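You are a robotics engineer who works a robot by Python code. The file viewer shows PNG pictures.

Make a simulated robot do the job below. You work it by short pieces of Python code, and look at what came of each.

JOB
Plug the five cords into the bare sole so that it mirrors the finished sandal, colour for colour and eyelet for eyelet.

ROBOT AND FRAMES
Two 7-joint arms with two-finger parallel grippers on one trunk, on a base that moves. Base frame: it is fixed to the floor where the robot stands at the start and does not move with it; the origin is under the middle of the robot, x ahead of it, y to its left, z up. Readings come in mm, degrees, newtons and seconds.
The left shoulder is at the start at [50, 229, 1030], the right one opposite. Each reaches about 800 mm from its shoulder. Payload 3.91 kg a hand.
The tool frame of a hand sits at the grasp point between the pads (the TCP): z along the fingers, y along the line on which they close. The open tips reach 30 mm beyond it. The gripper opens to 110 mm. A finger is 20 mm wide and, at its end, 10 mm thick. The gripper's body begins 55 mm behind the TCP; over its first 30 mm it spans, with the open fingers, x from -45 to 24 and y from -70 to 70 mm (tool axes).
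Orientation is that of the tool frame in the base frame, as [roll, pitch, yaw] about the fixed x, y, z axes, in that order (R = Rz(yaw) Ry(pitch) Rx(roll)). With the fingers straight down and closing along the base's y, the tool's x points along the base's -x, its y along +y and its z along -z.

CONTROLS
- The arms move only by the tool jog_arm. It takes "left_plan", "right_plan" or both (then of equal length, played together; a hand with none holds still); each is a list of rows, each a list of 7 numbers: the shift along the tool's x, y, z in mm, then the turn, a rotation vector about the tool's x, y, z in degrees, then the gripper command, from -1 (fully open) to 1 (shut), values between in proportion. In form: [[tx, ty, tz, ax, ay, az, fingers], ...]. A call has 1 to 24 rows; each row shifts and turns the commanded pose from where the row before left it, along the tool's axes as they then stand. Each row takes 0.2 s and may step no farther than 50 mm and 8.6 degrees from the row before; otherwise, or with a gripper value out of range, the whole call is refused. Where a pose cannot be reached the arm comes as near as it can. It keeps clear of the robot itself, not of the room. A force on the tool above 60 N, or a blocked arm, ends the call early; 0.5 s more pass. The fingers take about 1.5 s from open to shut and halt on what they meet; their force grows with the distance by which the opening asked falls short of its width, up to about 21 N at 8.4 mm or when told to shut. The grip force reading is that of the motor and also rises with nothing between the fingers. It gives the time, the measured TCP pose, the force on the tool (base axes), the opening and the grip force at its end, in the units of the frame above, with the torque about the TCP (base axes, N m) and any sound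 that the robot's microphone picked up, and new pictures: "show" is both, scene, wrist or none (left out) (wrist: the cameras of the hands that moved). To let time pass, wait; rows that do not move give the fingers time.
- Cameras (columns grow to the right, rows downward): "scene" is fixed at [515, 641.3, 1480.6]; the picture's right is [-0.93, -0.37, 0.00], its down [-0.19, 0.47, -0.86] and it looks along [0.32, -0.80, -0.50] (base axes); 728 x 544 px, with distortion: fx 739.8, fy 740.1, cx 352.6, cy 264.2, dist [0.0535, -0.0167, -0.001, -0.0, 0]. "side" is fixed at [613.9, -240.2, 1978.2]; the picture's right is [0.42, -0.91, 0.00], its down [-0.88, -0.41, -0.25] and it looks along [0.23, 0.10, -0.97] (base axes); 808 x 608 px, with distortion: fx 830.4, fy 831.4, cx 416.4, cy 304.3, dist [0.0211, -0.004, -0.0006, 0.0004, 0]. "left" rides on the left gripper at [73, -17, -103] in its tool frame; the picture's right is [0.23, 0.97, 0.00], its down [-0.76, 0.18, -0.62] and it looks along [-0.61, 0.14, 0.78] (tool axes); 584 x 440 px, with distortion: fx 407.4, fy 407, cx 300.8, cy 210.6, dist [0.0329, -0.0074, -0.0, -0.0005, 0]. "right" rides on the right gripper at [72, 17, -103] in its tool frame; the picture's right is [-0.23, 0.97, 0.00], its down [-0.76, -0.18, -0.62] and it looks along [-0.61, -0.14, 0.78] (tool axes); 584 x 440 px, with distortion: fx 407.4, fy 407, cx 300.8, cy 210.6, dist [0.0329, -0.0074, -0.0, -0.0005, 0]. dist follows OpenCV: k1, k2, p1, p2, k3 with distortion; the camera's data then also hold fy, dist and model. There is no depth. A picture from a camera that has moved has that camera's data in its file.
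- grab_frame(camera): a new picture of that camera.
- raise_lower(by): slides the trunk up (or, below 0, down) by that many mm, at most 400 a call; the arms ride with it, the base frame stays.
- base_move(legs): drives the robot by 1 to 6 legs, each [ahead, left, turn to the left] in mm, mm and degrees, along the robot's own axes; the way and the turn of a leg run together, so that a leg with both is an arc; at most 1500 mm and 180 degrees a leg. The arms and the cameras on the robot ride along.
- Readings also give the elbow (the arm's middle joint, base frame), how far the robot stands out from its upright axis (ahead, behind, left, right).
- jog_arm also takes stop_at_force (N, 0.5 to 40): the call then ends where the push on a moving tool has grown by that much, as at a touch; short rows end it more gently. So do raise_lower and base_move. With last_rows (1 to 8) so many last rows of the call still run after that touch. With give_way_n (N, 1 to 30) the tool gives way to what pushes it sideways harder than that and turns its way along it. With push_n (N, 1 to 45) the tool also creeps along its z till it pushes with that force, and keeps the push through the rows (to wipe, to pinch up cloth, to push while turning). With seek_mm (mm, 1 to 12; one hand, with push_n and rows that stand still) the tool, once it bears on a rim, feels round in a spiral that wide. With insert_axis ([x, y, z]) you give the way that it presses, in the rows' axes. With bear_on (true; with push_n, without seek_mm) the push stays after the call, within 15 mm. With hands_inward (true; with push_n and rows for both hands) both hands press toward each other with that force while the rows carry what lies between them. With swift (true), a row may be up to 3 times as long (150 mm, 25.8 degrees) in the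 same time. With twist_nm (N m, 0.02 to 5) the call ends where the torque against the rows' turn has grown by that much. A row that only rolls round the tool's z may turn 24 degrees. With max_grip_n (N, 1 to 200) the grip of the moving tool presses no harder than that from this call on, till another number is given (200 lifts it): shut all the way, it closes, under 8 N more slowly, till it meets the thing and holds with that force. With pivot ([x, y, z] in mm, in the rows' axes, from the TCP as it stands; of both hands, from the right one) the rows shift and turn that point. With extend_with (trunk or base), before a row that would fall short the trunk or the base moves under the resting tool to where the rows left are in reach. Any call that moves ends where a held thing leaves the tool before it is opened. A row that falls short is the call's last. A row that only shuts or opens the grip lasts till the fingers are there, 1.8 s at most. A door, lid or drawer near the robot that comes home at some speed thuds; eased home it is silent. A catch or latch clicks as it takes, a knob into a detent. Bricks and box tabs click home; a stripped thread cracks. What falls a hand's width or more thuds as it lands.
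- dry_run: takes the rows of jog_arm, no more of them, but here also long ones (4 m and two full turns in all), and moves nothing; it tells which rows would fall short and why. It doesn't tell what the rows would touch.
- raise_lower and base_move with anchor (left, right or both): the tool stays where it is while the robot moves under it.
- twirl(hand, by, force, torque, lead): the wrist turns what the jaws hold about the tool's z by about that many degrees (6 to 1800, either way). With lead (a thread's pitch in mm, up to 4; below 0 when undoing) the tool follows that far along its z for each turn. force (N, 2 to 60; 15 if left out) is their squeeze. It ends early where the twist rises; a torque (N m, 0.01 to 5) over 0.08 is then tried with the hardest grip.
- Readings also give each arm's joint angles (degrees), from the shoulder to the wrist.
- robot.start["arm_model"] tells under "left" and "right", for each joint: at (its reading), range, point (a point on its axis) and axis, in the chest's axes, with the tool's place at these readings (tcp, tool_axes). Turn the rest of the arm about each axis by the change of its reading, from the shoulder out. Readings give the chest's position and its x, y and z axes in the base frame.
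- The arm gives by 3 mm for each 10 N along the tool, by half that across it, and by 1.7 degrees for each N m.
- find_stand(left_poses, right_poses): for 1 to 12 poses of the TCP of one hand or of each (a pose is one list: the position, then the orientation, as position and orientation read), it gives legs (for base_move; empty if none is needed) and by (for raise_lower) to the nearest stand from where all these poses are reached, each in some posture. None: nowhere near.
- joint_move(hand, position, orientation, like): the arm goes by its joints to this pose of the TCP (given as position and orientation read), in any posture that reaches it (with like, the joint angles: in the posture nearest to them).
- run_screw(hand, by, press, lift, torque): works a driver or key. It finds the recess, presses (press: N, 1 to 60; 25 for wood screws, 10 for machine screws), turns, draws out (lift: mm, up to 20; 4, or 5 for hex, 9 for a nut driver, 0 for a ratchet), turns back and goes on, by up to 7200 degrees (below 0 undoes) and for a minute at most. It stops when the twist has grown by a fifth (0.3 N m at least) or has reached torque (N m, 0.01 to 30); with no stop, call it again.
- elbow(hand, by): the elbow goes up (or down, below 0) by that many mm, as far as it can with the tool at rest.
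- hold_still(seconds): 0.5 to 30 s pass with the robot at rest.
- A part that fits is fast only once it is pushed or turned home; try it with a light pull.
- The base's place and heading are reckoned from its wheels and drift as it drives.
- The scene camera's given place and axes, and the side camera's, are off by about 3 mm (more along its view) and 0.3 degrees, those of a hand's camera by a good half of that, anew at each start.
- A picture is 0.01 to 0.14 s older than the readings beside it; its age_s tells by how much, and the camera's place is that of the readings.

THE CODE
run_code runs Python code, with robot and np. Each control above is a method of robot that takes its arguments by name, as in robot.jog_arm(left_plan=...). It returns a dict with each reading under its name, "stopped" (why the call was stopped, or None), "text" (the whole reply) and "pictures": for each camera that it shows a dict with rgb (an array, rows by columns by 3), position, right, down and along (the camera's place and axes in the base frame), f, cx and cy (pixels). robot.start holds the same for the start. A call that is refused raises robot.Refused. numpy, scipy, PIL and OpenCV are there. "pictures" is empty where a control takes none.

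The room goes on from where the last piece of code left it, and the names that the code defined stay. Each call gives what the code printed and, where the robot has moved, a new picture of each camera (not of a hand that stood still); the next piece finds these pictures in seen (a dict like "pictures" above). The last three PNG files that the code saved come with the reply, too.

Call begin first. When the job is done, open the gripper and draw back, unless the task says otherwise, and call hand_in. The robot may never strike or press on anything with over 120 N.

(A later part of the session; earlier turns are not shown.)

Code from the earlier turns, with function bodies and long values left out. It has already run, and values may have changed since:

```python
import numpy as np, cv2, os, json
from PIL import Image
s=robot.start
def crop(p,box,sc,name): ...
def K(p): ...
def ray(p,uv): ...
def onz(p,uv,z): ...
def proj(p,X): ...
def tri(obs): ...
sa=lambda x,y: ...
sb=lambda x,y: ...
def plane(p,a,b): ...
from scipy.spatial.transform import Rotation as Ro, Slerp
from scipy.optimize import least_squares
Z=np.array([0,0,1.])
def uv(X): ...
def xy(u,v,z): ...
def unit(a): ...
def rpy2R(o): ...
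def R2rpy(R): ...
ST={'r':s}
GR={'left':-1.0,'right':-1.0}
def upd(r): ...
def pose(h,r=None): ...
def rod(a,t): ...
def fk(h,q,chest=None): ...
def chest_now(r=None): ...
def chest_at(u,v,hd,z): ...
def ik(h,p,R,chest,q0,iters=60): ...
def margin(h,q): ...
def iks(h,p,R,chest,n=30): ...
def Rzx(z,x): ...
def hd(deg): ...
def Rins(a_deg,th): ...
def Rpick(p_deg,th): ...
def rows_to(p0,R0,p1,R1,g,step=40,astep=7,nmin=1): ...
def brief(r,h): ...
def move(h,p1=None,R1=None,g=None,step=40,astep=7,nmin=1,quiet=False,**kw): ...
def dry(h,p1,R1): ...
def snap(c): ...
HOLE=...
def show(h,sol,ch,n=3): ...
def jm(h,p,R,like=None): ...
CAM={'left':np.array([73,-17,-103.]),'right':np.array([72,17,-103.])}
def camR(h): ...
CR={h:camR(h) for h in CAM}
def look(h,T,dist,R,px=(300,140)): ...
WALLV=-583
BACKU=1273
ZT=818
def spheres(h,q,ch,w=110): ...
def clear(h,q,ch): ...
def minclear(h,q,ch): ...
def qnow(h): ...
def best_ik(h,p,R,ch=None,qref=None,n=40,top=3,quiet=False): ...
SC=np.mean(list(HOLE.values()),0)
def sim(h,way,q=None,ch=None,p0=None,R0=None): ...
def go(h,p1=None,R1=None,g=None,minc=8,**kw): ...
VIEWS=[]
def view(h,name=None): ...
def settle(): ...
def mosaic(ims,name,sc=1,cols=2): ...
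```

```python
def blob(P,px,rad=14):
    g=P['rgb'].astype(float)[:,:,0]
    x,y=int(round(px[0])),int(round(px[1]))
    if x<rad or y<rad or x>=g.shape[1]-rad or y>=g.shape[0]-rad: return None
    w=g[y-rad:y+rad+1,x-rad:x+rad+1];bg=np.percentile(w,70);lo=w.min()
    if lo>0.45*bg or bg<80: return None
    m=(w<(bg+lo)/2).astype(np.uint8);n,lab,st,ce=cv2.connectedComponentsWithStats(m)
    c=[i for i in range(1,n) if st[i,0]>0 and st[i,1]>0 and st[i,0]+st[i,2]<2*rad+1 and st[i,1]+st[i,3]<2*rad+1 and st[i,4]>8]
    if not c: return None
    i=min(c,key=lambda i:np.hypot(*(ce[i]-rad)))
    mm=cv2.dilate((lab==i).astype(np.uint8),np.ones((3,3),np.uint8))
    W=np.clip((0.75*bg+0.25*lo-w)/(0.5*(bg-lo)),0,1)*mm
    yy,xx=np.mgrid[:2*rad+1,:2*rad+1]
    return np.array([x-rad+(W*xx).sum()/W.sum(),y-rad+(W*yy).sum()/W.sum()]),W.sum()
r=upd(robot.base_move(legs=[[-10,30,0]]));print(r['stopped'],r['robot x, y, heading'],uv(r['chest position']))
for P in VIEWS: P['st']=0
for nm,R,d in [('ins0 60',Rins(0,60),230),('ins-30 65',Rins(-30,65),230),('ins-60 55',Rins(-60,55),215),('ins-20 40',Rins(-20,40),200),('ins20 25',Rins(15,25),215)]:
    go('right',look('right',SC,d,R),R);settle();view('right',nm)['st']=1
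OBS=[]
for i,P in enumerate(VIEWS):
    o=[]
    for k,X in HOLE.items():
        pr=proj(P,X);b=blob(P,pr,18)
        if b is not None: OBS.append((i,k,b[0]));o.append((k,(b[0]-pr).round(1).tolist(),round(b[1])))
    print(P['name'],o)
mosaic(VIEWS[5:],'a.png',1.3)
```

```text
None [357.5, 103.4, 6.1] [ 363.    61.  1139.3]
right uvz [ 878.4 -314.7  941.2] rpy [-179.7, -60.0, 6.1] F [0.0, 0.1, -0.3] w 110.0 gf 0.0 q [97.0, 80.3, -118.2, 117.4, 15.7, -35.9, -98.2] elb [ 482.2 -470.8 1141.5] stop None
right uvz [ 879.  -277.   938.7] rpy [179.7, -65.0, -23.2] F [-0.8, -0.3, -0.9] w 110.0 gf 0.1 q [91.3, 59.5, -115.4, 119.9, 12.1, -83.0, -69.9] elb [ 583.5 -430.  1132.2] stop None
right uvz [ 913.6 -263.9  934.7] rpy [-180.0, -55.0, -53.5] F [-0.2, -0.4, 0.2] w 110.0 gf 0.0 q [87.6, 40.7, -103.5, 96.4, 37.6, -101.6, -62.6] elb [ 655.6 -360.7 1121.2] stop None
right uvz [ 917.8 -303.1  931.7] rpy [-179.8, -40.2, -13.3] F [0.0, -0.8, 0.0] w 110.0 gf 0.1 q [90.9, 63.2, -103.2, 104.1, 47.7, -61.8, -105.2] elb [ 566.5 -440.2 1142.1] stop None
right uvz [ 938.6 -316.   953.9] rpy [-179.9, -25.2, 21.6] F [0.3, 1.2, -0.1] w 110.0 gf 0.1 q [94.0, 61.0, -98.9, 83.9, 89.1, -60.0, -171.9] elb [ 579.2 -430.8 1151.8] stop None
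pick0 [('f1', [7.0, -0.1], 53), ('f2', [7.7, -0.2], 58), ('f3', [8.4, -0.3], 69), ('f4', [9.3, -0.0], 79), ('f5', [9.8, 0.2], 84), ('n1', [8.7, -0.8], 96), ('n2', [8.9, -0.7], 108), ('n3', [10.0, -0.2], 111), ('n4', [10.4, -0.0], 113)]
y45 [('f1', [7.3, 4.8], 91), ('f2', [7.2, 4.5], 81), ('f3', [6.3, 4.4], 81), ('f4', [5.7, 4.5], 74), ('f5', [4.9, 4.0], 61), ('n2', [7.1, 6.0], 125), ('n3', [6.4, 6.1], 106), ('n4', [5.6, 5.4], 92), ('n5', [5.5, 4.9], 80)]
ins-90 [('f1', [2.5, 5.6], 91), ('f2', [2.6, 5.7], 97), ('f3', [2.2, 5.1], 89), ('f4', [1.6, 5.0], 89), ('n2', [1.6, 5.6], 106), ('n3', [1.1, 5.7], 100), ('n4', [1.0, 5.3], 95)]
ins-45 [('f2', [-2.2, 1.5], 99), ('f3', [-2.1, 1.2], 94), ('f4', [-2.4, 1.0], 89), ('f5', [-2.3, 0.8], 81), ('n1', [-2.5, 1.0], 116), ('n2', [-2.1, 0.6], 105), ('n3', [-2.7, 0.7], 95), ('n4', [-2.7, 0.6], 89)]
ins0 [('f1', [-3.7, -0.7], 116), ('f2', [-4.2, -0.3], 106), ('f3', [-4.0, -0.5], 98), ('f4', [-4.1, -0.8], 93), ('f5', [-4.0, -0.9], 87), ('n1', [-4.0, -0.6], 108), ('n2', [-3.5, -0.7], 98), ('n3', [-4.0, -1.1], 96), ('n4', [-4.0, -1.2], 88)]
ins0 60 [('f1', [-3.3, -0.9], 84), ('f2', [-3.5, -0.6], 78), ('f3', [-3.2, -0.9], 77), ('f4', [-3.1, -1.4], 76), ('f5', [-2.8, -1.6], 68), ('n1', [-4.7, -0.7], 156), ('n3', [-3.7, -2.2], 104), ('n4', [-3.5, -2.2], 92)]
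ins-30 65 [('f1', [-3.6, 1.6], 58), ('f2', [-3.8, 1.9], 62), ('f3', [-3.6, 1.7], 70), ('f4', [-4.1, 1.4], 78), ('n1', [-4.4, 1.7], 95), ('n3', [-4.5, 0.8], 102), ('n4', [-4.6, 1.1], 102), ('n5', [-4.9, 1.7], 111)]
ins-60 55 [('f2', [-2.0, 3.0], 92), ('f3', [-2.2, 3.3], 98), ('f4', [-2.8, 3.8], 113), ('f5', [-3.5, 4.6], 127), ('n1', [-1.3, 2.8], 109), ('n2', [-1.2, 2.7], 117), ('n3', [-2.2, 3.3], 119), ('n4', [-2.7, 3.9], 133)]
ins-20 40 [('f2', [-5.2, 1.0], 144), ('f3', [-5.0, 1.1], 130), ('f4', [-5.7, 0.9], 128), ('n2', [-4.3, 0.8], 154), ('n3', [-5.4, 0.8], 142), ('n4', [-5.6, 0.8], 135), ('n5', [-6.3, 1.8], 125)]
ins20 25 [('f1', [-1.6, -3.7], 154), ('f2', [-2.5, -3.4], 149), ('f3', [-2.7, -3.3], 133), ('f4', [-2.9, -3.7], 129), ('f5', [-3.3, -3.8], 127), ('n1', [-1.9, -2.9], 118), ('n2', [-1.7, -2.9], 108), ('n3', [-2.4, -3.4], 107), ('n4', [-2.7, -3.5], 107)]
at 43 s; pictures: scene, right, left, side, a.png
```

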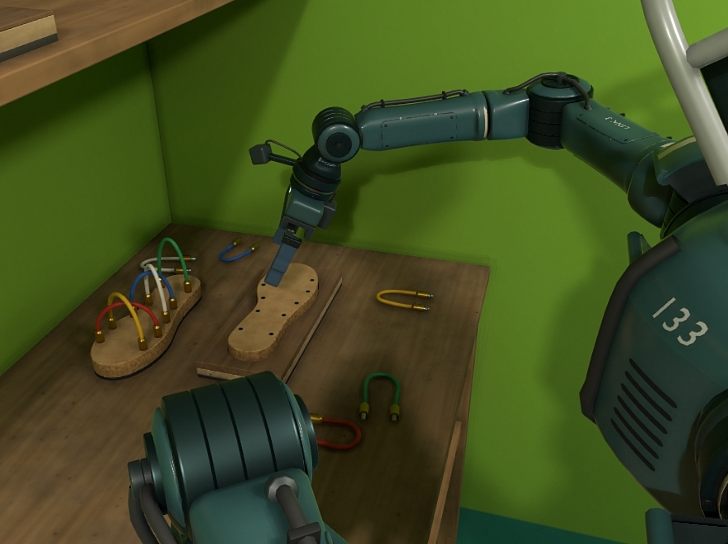

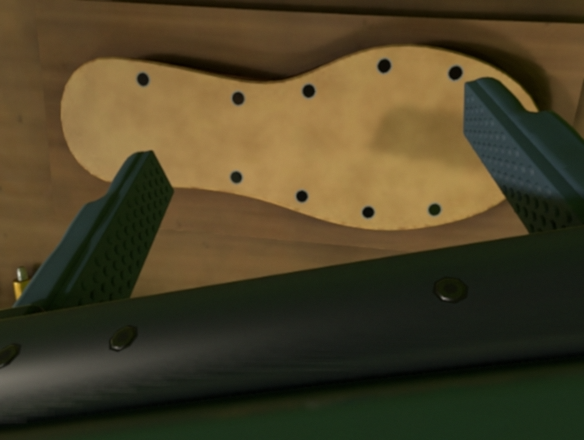

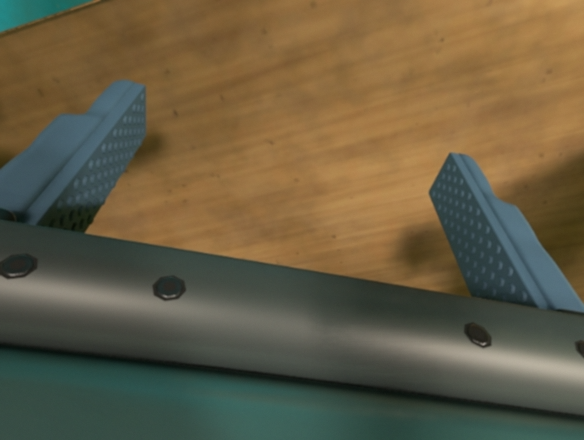

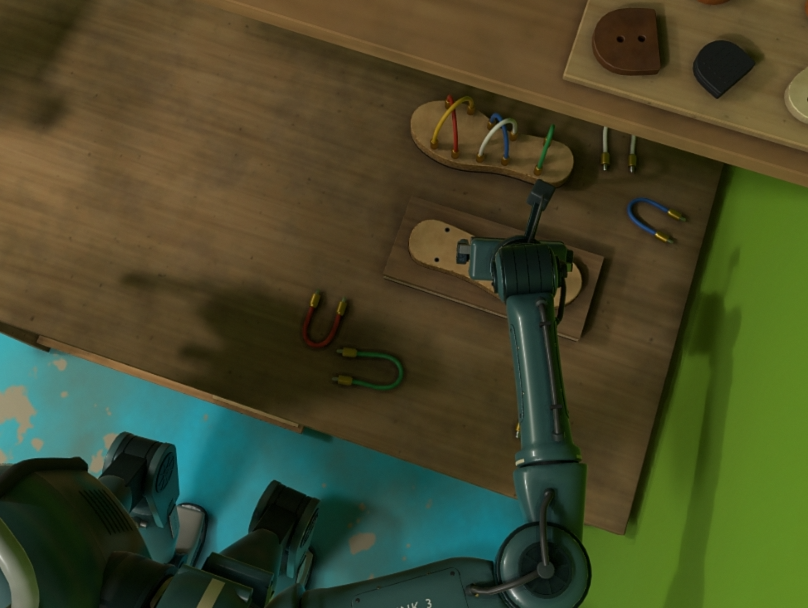

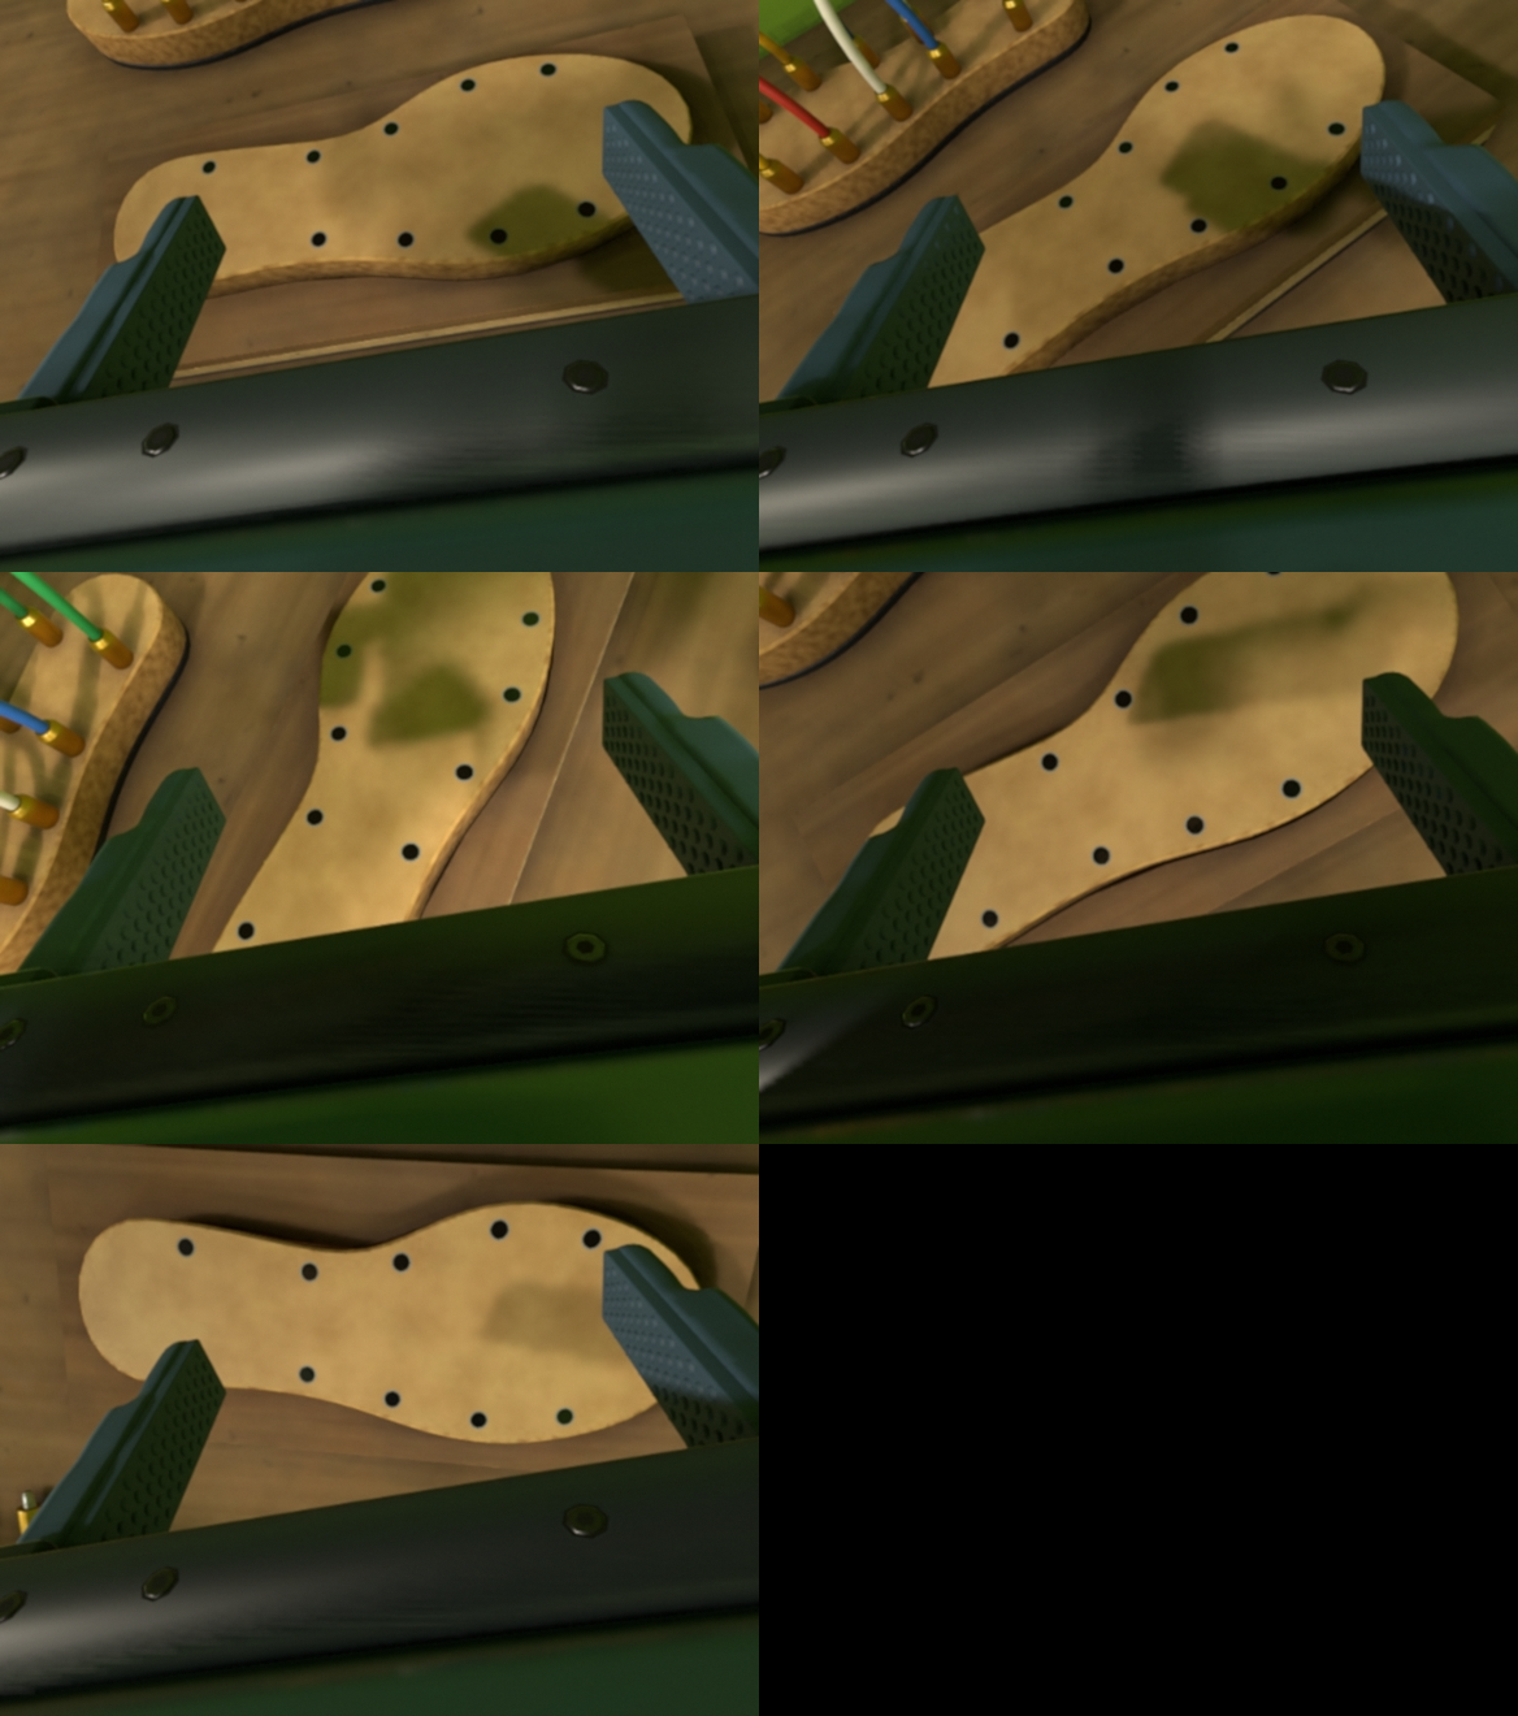

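```python
KEYS=list(HOLE)
def corr(P,c):
    Rc=np.stack([P['right'],P['down'],P['along']],1);Q=dict(P)
    Q['position']=np.array(P['position'])+Rc@c[:3];Rn=Rc@Ro.from_rotvec(np.radians(c[3:6])).as_matrix()
    Q['right'],Q['down'],Q['along']=Rn.T;return Q
def resid(x,pv=True):
    H=x[:30].reshape(10,3);c=x[30:36];off=x[36:39];e=x[39:].reshape(-1,6);out=[]
    for i,P in enumerate(VIEWS):
        Q=corr(corr(P,e[i]),c);ob=[(k,p) for j,k,p in OBS if j==i]
        X=np.array([H[KEYS.index(k)] for k,_ in ob])
        if P['st']==0: X=(X-SC)@rod(Z,np.radians(off[2])).T+SC+[off[0],off[1],0]
        out.append(((proj(Q,X)-np.array([p for _,p in ob]))/0.2).ravel())
    out+= [c[:3]/2,c[3:]/0.2,off/[2,2,0.2],(e/[0.3,0.3,0.3,0.06,0.06,0.06]).ravel(),(H[:,2]-H[:,2].mean())/0.1]
    return np.concatenate(out)
x0=np.r_[np.array([HOLE[k] for k in KEYS]).ravel(),np.zeros(9+6*len(VIEWS))]
sol=least_squares(resid,x0,loss='soft_l1');x=sol.x
np.set_printoptions(precision=2)
print('rms px',np.sqrt(np.mean(resid(x)[:2*len(OBS)]**2))*0.2)
print('cam',x[30:36],'off',x[36:39]);print(x[39:].reshape(-1,6))
cov=np.linalg.inv(sol.jac.T@sol.jac);print('sd',np.sqrt(np.diag(cov))[[0,1,2,30,31,32,33,34,35]])
for k,X in zip(KEYS,x[:30].reshape(10,3)): print(k,X,X-HOLE[k])
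CC={'right':x[30:36].copy(),'left':np.zeros(6)}
HOLE0=dict(HOLE);HOLE={k:X.copy() for k,X in zip(KEYS,x[:30].reshape(10,3))}
print('cam pos in tool',CAM['right']+CR['right']@CC['right'][:3])
P=VIEWS[0];print('nominal in tool',[ (P['R'].T@(P['position']-P['tcp'])) for P in VIEWS[:4]])
crop(VIEWS[-1],(280,40,480,140),6,'a.png')
```

```text
rms px 0.0703297083288243
cam [-1.52 -0.34  6.04  0.11  0.02 -0.  ] off [-0.18 -0.02 -0.03]
[[-0.12  0.11  1.22 -0.02  0.   -0.06]
 [-0.04 -0.14 -0.62  0.02  0.    0.  ]
 [ 0.03  0.2  -0.97 -0.01 -0.   -0.03]
 [-0.01  0.97  0.1  -0.09 -0.02  0.06]
 [ 0.09 -0.23  0.3   0.02  0.01  0.03]
 [-0.06 -0.2  -0.23  0.01 -0.01 -0.09]
 [ 0.09 -0.05 -0.4   0.04  0.02  0.03]
 [ 0.02  0.13  0.35 -0.01  0.01  0.01]
 [ 0.27 -0.16  0.16  0.02  0.03  0.02]
 [-0.38 -0.01  0.05 -0.   -0.04 -0.  ]]
sd [0.58 0.78 0.53 0.3  0.55 2.43 0.07 0.06 0.13]
f1 [1020.19 -262.21  864.05] [-0.41  5.09  0.65]
f2 [1018.17 -228.95  864.05] [-0.53  4.45  0.65]
f3 [1001.01 -195.38  864.04] [0.01 3.42 0.64]
f4 [ 991.61 -160.95  864.06] [0.51 2.55 0.66]
f5 [ 992.44 -111.65  864.05] [0.54 1.15 0.65]
n1 [ 954.1  -269.19  864.03] [1.4  5.51 0.63]
n2 [ 946.29 -236.58  864.04] [1.69 4.32 0.64]
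n3 [ 948.2  -200.99  864.09] [1.9  3.61 0.69]
n4 [ 951.74 -165.16  864.05] [1.84 2.64 0.65]
n5 [ 946.93 -116.54  864.06] [1.73 1.56 0.66]
cam pos in tool [ 68.94  14.73 -98.06]
nominal in tool [array([  72.02,   18.76, -103.75]), array([  70.48,   16.29, -103.13]), array([  71.43,   15.85, -101.6 ]), array([  72.76,   16.27, -102.01])]
at 43 s; pictures: a.png
```

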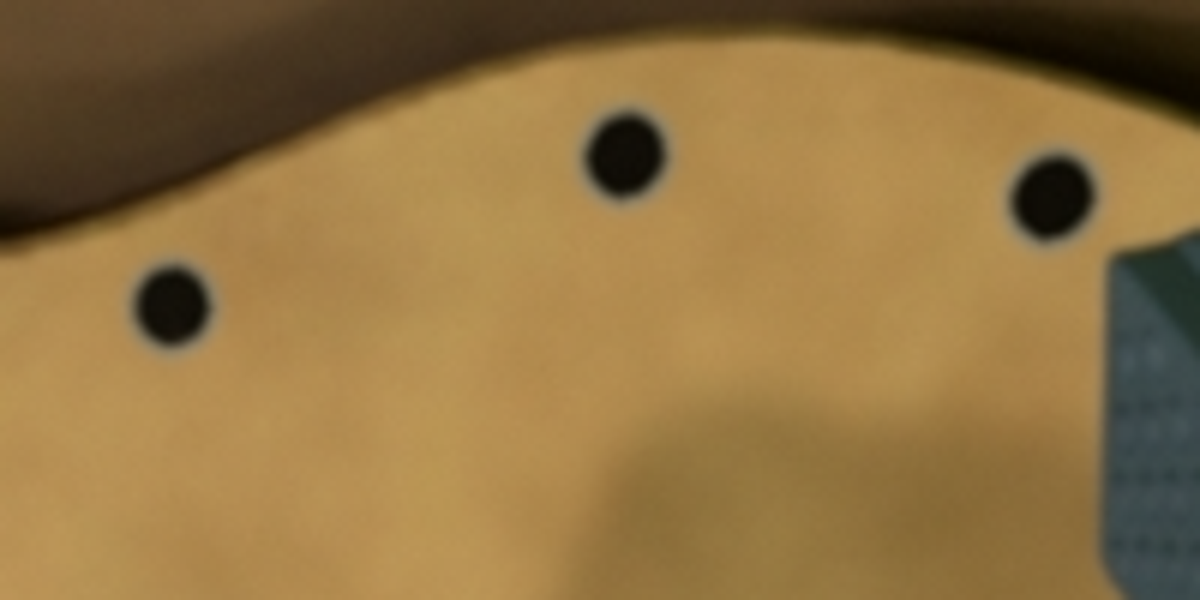

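```python
for nm,R,d,T in [('far',Rins(0,30),360,SC),('far2',Rins(-30,45),380,SC),('toe',Rins(-10,45),200,SC+xy(0,-50,0)),('heel',Rins(-10,35),195,SC+xy(0,70,0)),('far3',Rins(-60,35),330,SC)]:
    go('right',look('right',T,d,R),R);settle();view('right',nm)['st']=1
OBS=[]
for i,P in enumerate(VIEWS):
    for k,X in HOLE.items():
        pr=proj(corr(P,CC['right']),X);b=blob(P,pr,12)
        if b is not None and np.linalg.norm(b[0]-pr)<6: OBS.append((i,k,b[0]))
H0=np.array([HOLE0[k] for k in KEYS]);sc0=np.linalg.norm(H0-H0.mean(0))
def resid(x,mode=0):
    H=x[:30].reshape(10,3);c=x[30:36];off=x[36:39];e=x[39:].reshape(-1,6);out=[]
    for i,P in enumerate(VIEWS):
        if mode==1:
            P=dict(P);P['position']=P['tcp']+P['R']@CAM['right'];P['right'],P['down'],P['along']=(P['R']@CR['right']).T
        Q=corr(corr(P,e[i]),c);ob=[(k,p) for j,k,p in OBS if j==i]
        X=np.array([H[KEYS.index(k)] for k,_ in ob])
        if P['st']==0: X=(X-SC)@rod(Z,np.radians(off[2])).T+SC+[off[0],off[1],0]
        out.append(((proj(Q,X)-np.array([p for _,p in ob]))/0.15).ravel())
    out+= [c[:3]/2,c[3:]/0.2,off/[2,2,0.2],(e/[0.5,0.5,0.5,0.08,0.08,0.08]).ravel(),(H[:,2]-H[:,2].mean())/0.1,[(np.linalg.norm(H-H.mean(0))/sc0-1)/0.004]]
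    return np.concatenate(out)
x0=np.r_[np.array([HOLE[k] for k in KEYS]).ravel(),np.zeros(9+6*len(VIEWS))]
for mode in (1,0):
    sol=least_squares(resid,x0,args=(mode,));x=sol.x
    print('mode',mode,'cost',sol.cost,'rms px',np.sqrt(np.mean(resid(x,mode)[:2*len(OBS)]**2))*0.15)
    print('cam',x[30:36],'off',x[36:39],'view rms',x[39:].reshape(-1,6).std(0))
print(x[39:].reshape(-1,6))
cov=np.linalg.inv(sol.jac.T@sol.jac);print('sd',np.sqrt(np.diag(cov))[[0,1,2,30,31,32,33,34,35]])
for k,X in zip(KEYS,x[:30].reshape(10,3)): print(k,X,X-HOLE0[k])
CC['right']=x[30:36].copy();HOLE={k:X.copy() for k,X in zip(KEYS,x[:30].reshape(10,3))}
nom=np.array([ (P['R'].T@(P['position']-P['tcp'])) for P in VIEWS]);print(nom.mean(0),nom.std(0))
print('cam pos in tool',nom.mean(0)+CR['right']@CC['right'][:3])
```

```text
right uvz [ 926.17 -329.36 1095.9 ] rpy [-179.9, -29.8, 6.0] F [0.6, 0.0, 0.3] w 110.0 gf 0.0 q [111.0, 63.1, -97.1, 88.6, 86.4, -75.0, -153.8] elb [ 556.66 -439.24 1199.2 ] stop None
right uvz [ 857.64 -285.12 1101.4 ] rpy [-179.8, -45.1, -23.5] F [0.2, -0.2, 0.1] w 110.0 gf 0.0 q [113.1, 65.6, -98.6, 118.6, 59.7, -89.1, -99.7] elb [ 542.96 -446.33 1193.6 ] stop None
right uvz [ 910.55 -354.25  931.2 ] rpy [179.7, -44.5, -3.3] F [-1.0, -0.6, 0.5] w 110.0 gf 0.0 q [94.2, 73.2, -109.1, 103.7, 48.0, -45.5, -119.1] elb [ 517.93 -462.   1144.1 ] stop None
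right uvz [ 923.04 -239.33  926.7 ] rpy [179.6, -35.3, -3.4] F [0.0, 0.3, -0.1] w 110.0 gf 0.0 q [93.0, 55.7, -105.9, 102.5, 54.8, -60.1, -110.6] elb [ 598.08 -417.49 1153.8 ] stop None
right uvz [ 910.96 -283.55 1064.9 ] rpy [-179.6, -34.7, -53.8] F [-0.7, 1.0, 0.2] w 110.0 gf 0.1 q [106.7, 46.9, -99.2, 91.8, 67.4, -99.9, -79.9] elb [ 627.19 -385.48 1200.7 ] stop None
mode 1 cost 45.017453692825384 rms px 0.04706609851884808
cam [-1.44  0.97 -0.15 -0.01 -0.04 -0.23] off [0.49 0.33 0.02] view rms [0.55 0.44 0.44 0.05 0.05 0.06]
mode 0 cost 37.68295052906554 rms px 0.04656394945918889
cam [-1.65  0.83  0.32  0.11  0.04 -0.03] off [ 0.35 -0.17 -0.01] view rms [0.23 0.34 0.68 0.04 0.03 0.05]
[[-0.14  0.11  1.04 -0.04  0.02 -0.06]
 [-0.1  -0.06 -1.04  0.02  0.02  0.01]
 [ 0.01  0.33 -1.33  0.02 -0.02 -0.04]
 [-0.01  0.82 -0.23 -0.08 -0.04  0.07]
 [ 0.18 -0.39  0.01  0.04 -0.01  0.03]
 [-0.16 -0.21 -0.5  -0.06 -0.02 -0.09]
 [ 0.1   0.2  -0.78  0.04  0.02  0.07]
 [ 0.25  0.29  0.56 -0.    0.02  0.03]
 [ 0.32 -0.1   0.72 -0.01  0.03  0.04]
 [-0.56  0.07  0.36 -0.02 -0.05  0.02]
 [ 0.16  0.14  0.66 -0.04  0.05 -0.04]
 [ 0.04 -0.5   0.29  0.07  0.01  0.  ]
 [ 0.26  0.02  0.46  0.02  0.06 -0.05]
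 [-0.21 -0.55  0.36  0.04 -0.03  0.  ]
 [-0.24 -0.11 -0.56  0.02 -0.05 -0.01]]
sd [0.37 0.34 0.63 0.28 0.31 0.75 0.05 0.05 0.1 ]
f1 [1020.95 -263.73  864.11] [0.35 3.57 0.71]
f2 [1018.87 -229.6   864.11] [0.17 3.8  0.71]
f3 [1001.26 -195.14  864.1 ] [0.26 3.66 0.7 ]
f4 [ 991.61 -159.8   864.11] [0.51 3.7  0.71]
f5 [ 992.44 -109.22  864.11] [0.54 3.58 0.71]
n1 [ 953.13 -270.92  864.06] [0.43 3.78 0.66]
n2 [ 945.09 -237.44  864.1 ] [0.49 3.46 0.7 ]
n3 [ 947.06 -200.91  864.19] [0.76 3.69 0.79]
n4 [ 950.68 -164.14  864.12] [0.78 3.66 0.72]
n5 [ 945.74 -114.18  864.12] [0.54 3.92 0.72]
[  72.5    16.36 -103.08] [0.93 0.94 0.87]
cam pos in tool [  72.05   14.56 -103.35]
at 53 s; pictures: scene, right, side
```

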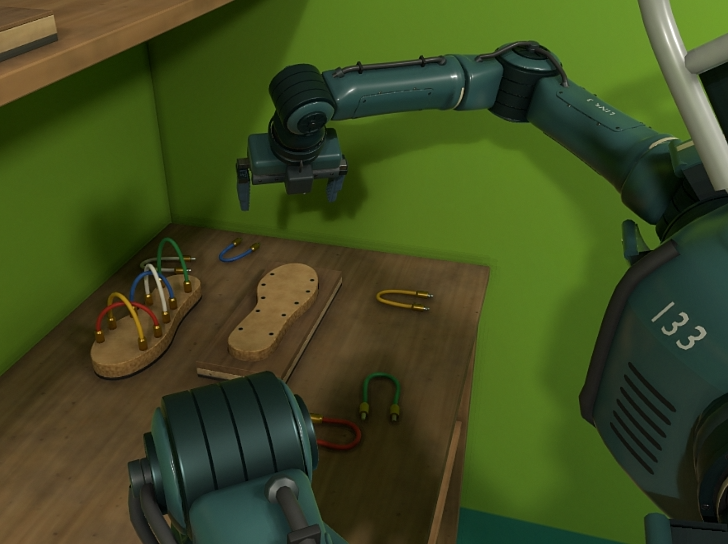

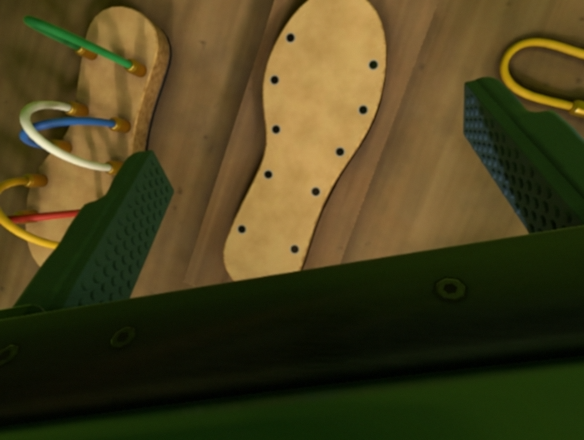

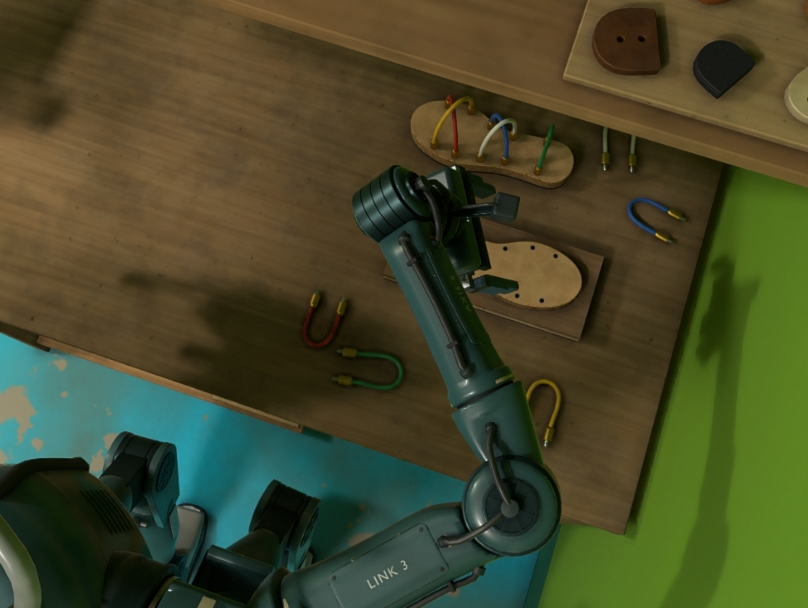

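```python
NOM={'right':nom.mean(0),'left':CAM['left'].copy()}
def toolcam(h):
    P=dict(s['pictures'][h]);P['position']=NOM[h].copy();P['right'],P['down'],P['along']=CR[h].T;P.pop('rgb');return corr(P,CC[h])
def cview(h,name=None):
    P=snap(h);p,R=pose(h);P['position']=(np.array(P['position'])+p+R@NOM[h])/2
    Q=corr(P,CC[h]);Q['tcp']=p;Q['R']=R;Q['hand']=h;Q['name']=name;return Q
def draw(P,pts,box,sc,name=None,lines=(),grid=0):
    im=np.array(Image.fromarray(P['rgb']).crop(box).resize((int((box[2]-box[0])*sc),int((box[3]-box[1])*sc)),Image.BICUBIC))
    f=lambda q:(int(round((q[0]+0.5-box[0])*sc)),int(round((q[1]+0.5-box[1])*sc)))
    for q in pts: cv2.drawMarker(im,f(q),(255,0,255),cv2.MARKER_CROSS,9,1)
    for a,b in lines: cv2.line(im,f(a),f(b),(0,255,255),1,cv2.LINE_AA)
    if name: Image.fromarray(im).save(name)
    return im
FS=xy(1130,-240,860)
FV=[]
for R,d in [(Rins(0,45),270),(Rins(0,70),250)]:
    go('right',look('right',FS,d,R),R);settle();FV.append(cview('right'))
mosaic(FV,'a.png',1.7,cols=1)
TC=toolcam('right')
pts=[proj(TC,[x,y,30]) for x in (-10,10) for y in (-55,55)]
mosaic([draw(FV[0],pts,(110,130,200,220),7),draw(FV[0],pts,(440,60,530,150),7)],'b.png')
```

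```text
right uvz [1074.83 -254.21  994.2 ] rpy [179.3, -45.0, 7.3] F [-0.1, 0.7, -0.8] w 110.0 gf 0.0 q [92.8, 40.4, -97.8, 65.2, 70.5, -45.7, -145.7] elb [ 658.89 -357.29 1147.7 ] stop None
right uvz [1036.22 -248.6   942.3 ] rpy [-179.1, -70.1, 5.5] F [-0.2, 0.6, 0.5] w 110.0 gf 0.0 q [72.5, 51.8, -88.8, 86.7, 5.9, -34.7, -95.4] elb [ 608.06 -398.8  1077.1 ] stop None
at 57 s; pictures: scene, right, side, a.png, b.png
```

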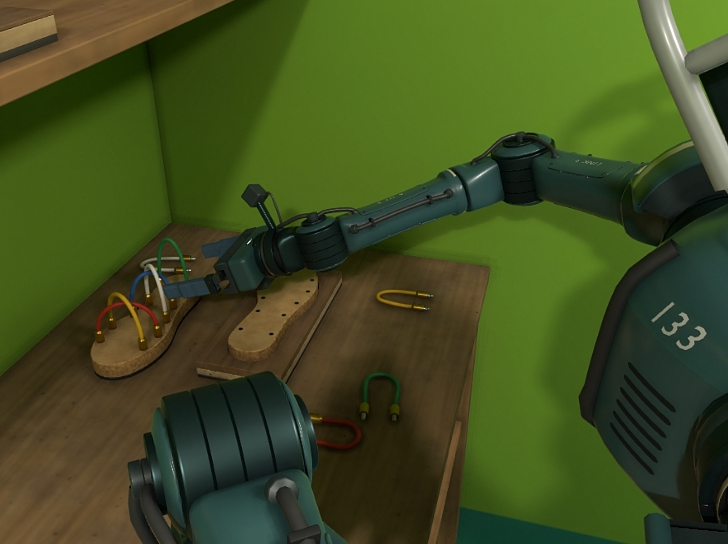

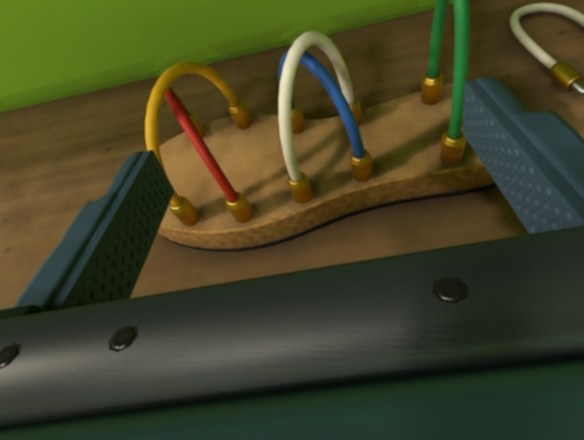

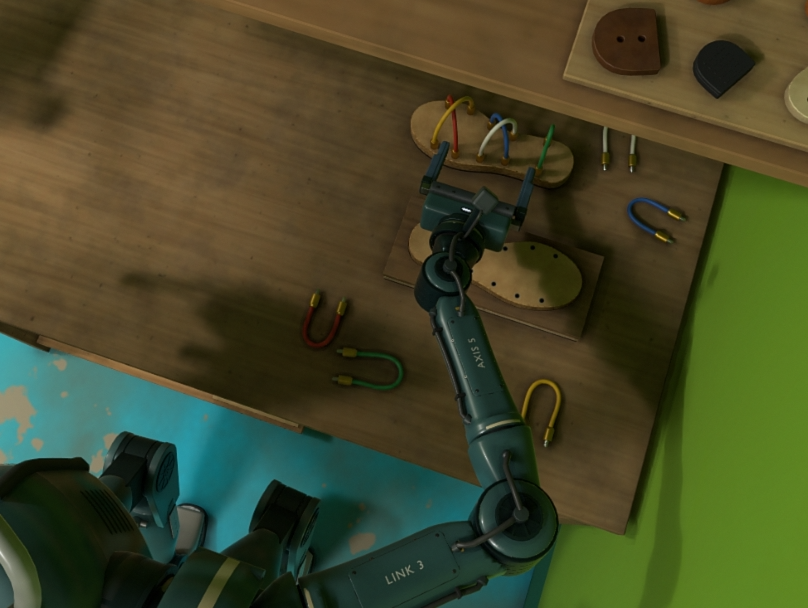

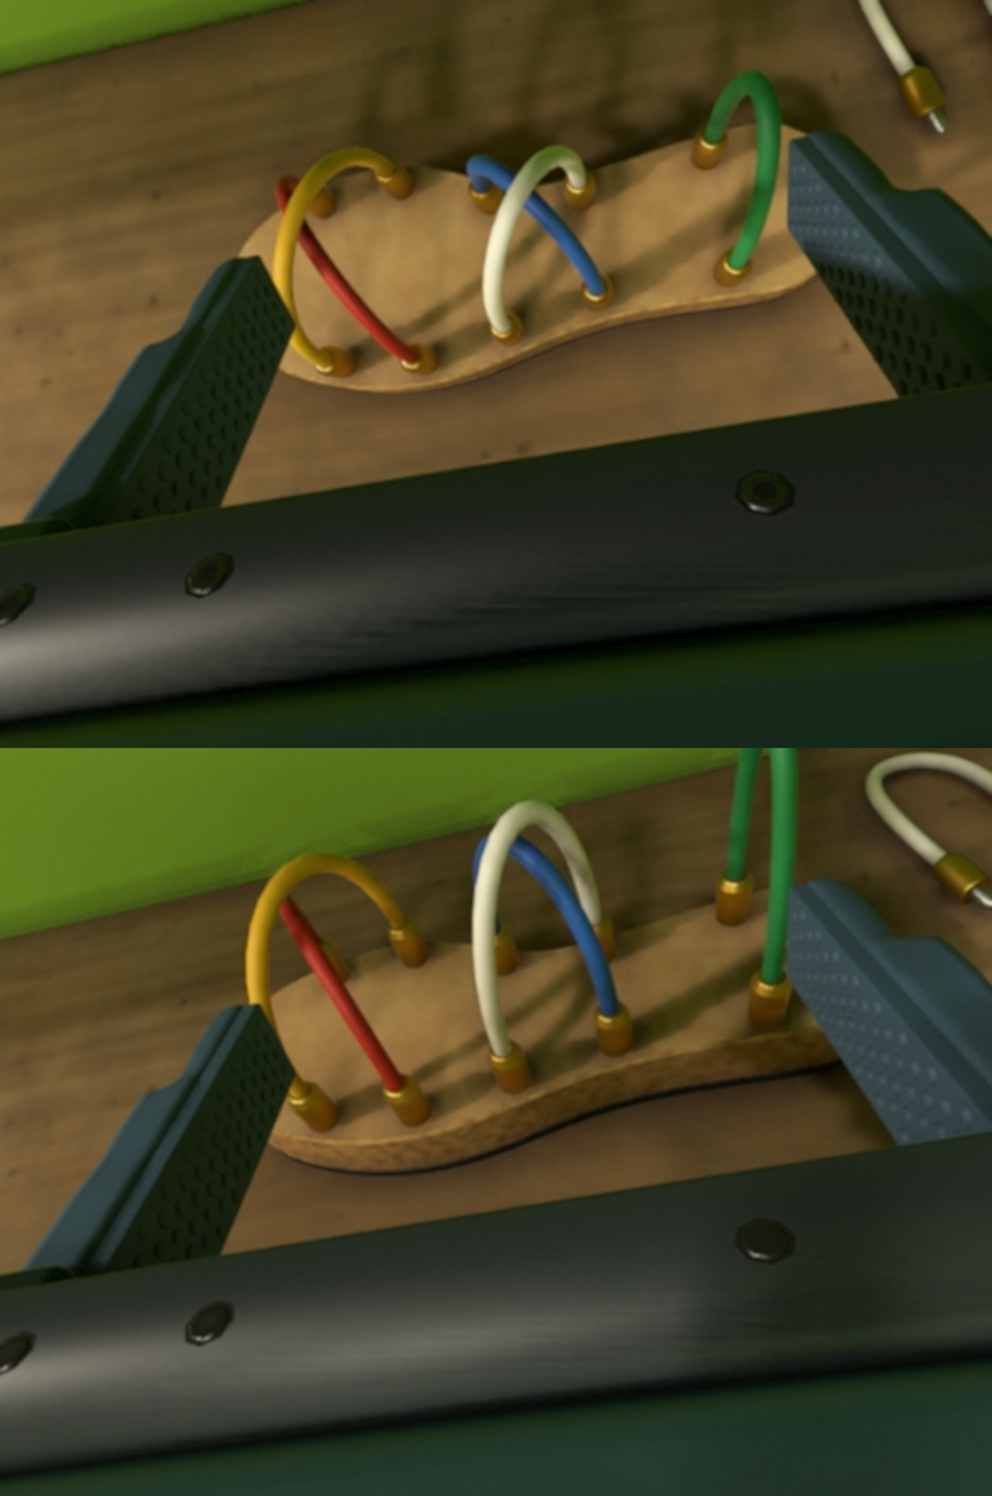

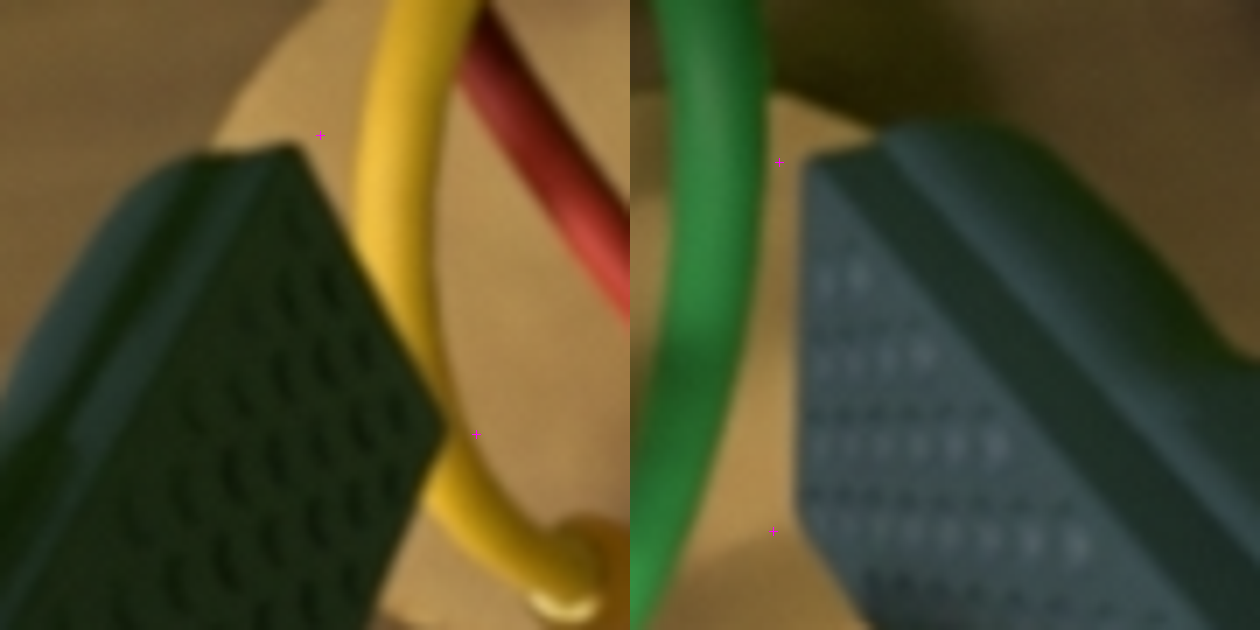

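```python
RC=np.array([825,3,824.])
go('right',xy(950,-230,1020),Rins(0,45))
RV=[]
for R,d in [(Rins(0,35),210),(Rins(-60,25),210),(Rins(-120,15),210),(Rpick(0,95),210)]:
    go('right',look('right',RC,d,R),R);settle();RV.append(cview('right'))
mosaic([draw(P,[],(200,40,420,250),3.4) for P in RV],'a.png')
```

```text
right uvz [ 948.41 -229.54 1018.9 ] rpy [179.9, -44.8, 6.5] F [0.5, -0.2, 0.2] w 110.0 gf 0.0 q [97.7, 58.8, -97.1, 104.0, 58.2, -58.7, -124.8] elb [ 588.52 -428.07 1158.2 ] stop None
right uvz [796.02 -96.23 905.1 ] rpy [-179.9, -35.4, 6.5] F [0.6, -0.3, -0.1] w 110.0 gf 0.1 q [85.9, 47.5, -102.9, 129.8, 41.4, -77.5, -89.3] elb [ 634.64 -384.62 1115.9 ] stop None
right uvz [806.57 -84.05 909.3 ] rpy [-179.9, -25.4, -53.7] F [-0.7, 0.1, -0.5] w 110.0 gf 0.0 q [85.5, 28.7, -96.4, 107.6, 67.0, -102.4, -41.5] elb [ 691.82 -298.84 1117.  ] stop None
right uvz [814.06 -91.64 909.3 ] rpy [179.4, -14.9, -113.4] F [0.7, 0.5, 0.4] w 110.0 gf 0.1 q [85.7, 30.1, -92.6, 93.6, 87.4, -100.4, 3.3] elb [ 686.65 -309.72 1116.5 ] stop None
right uvz [800.16 -85.53 907.6 ] rpy [-179.9, -4.9, -173.7] F [-0.1, -0.5, -0.8] w 110.0 gf 0.1 q [82.0, 37.8, -87.4, 101.8, 87.6, -91.3, 63.6] elb [ 663.79 -345.16 1106.8 ] stop None
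at 69 s; pictures: scene, right, side, a.png
```

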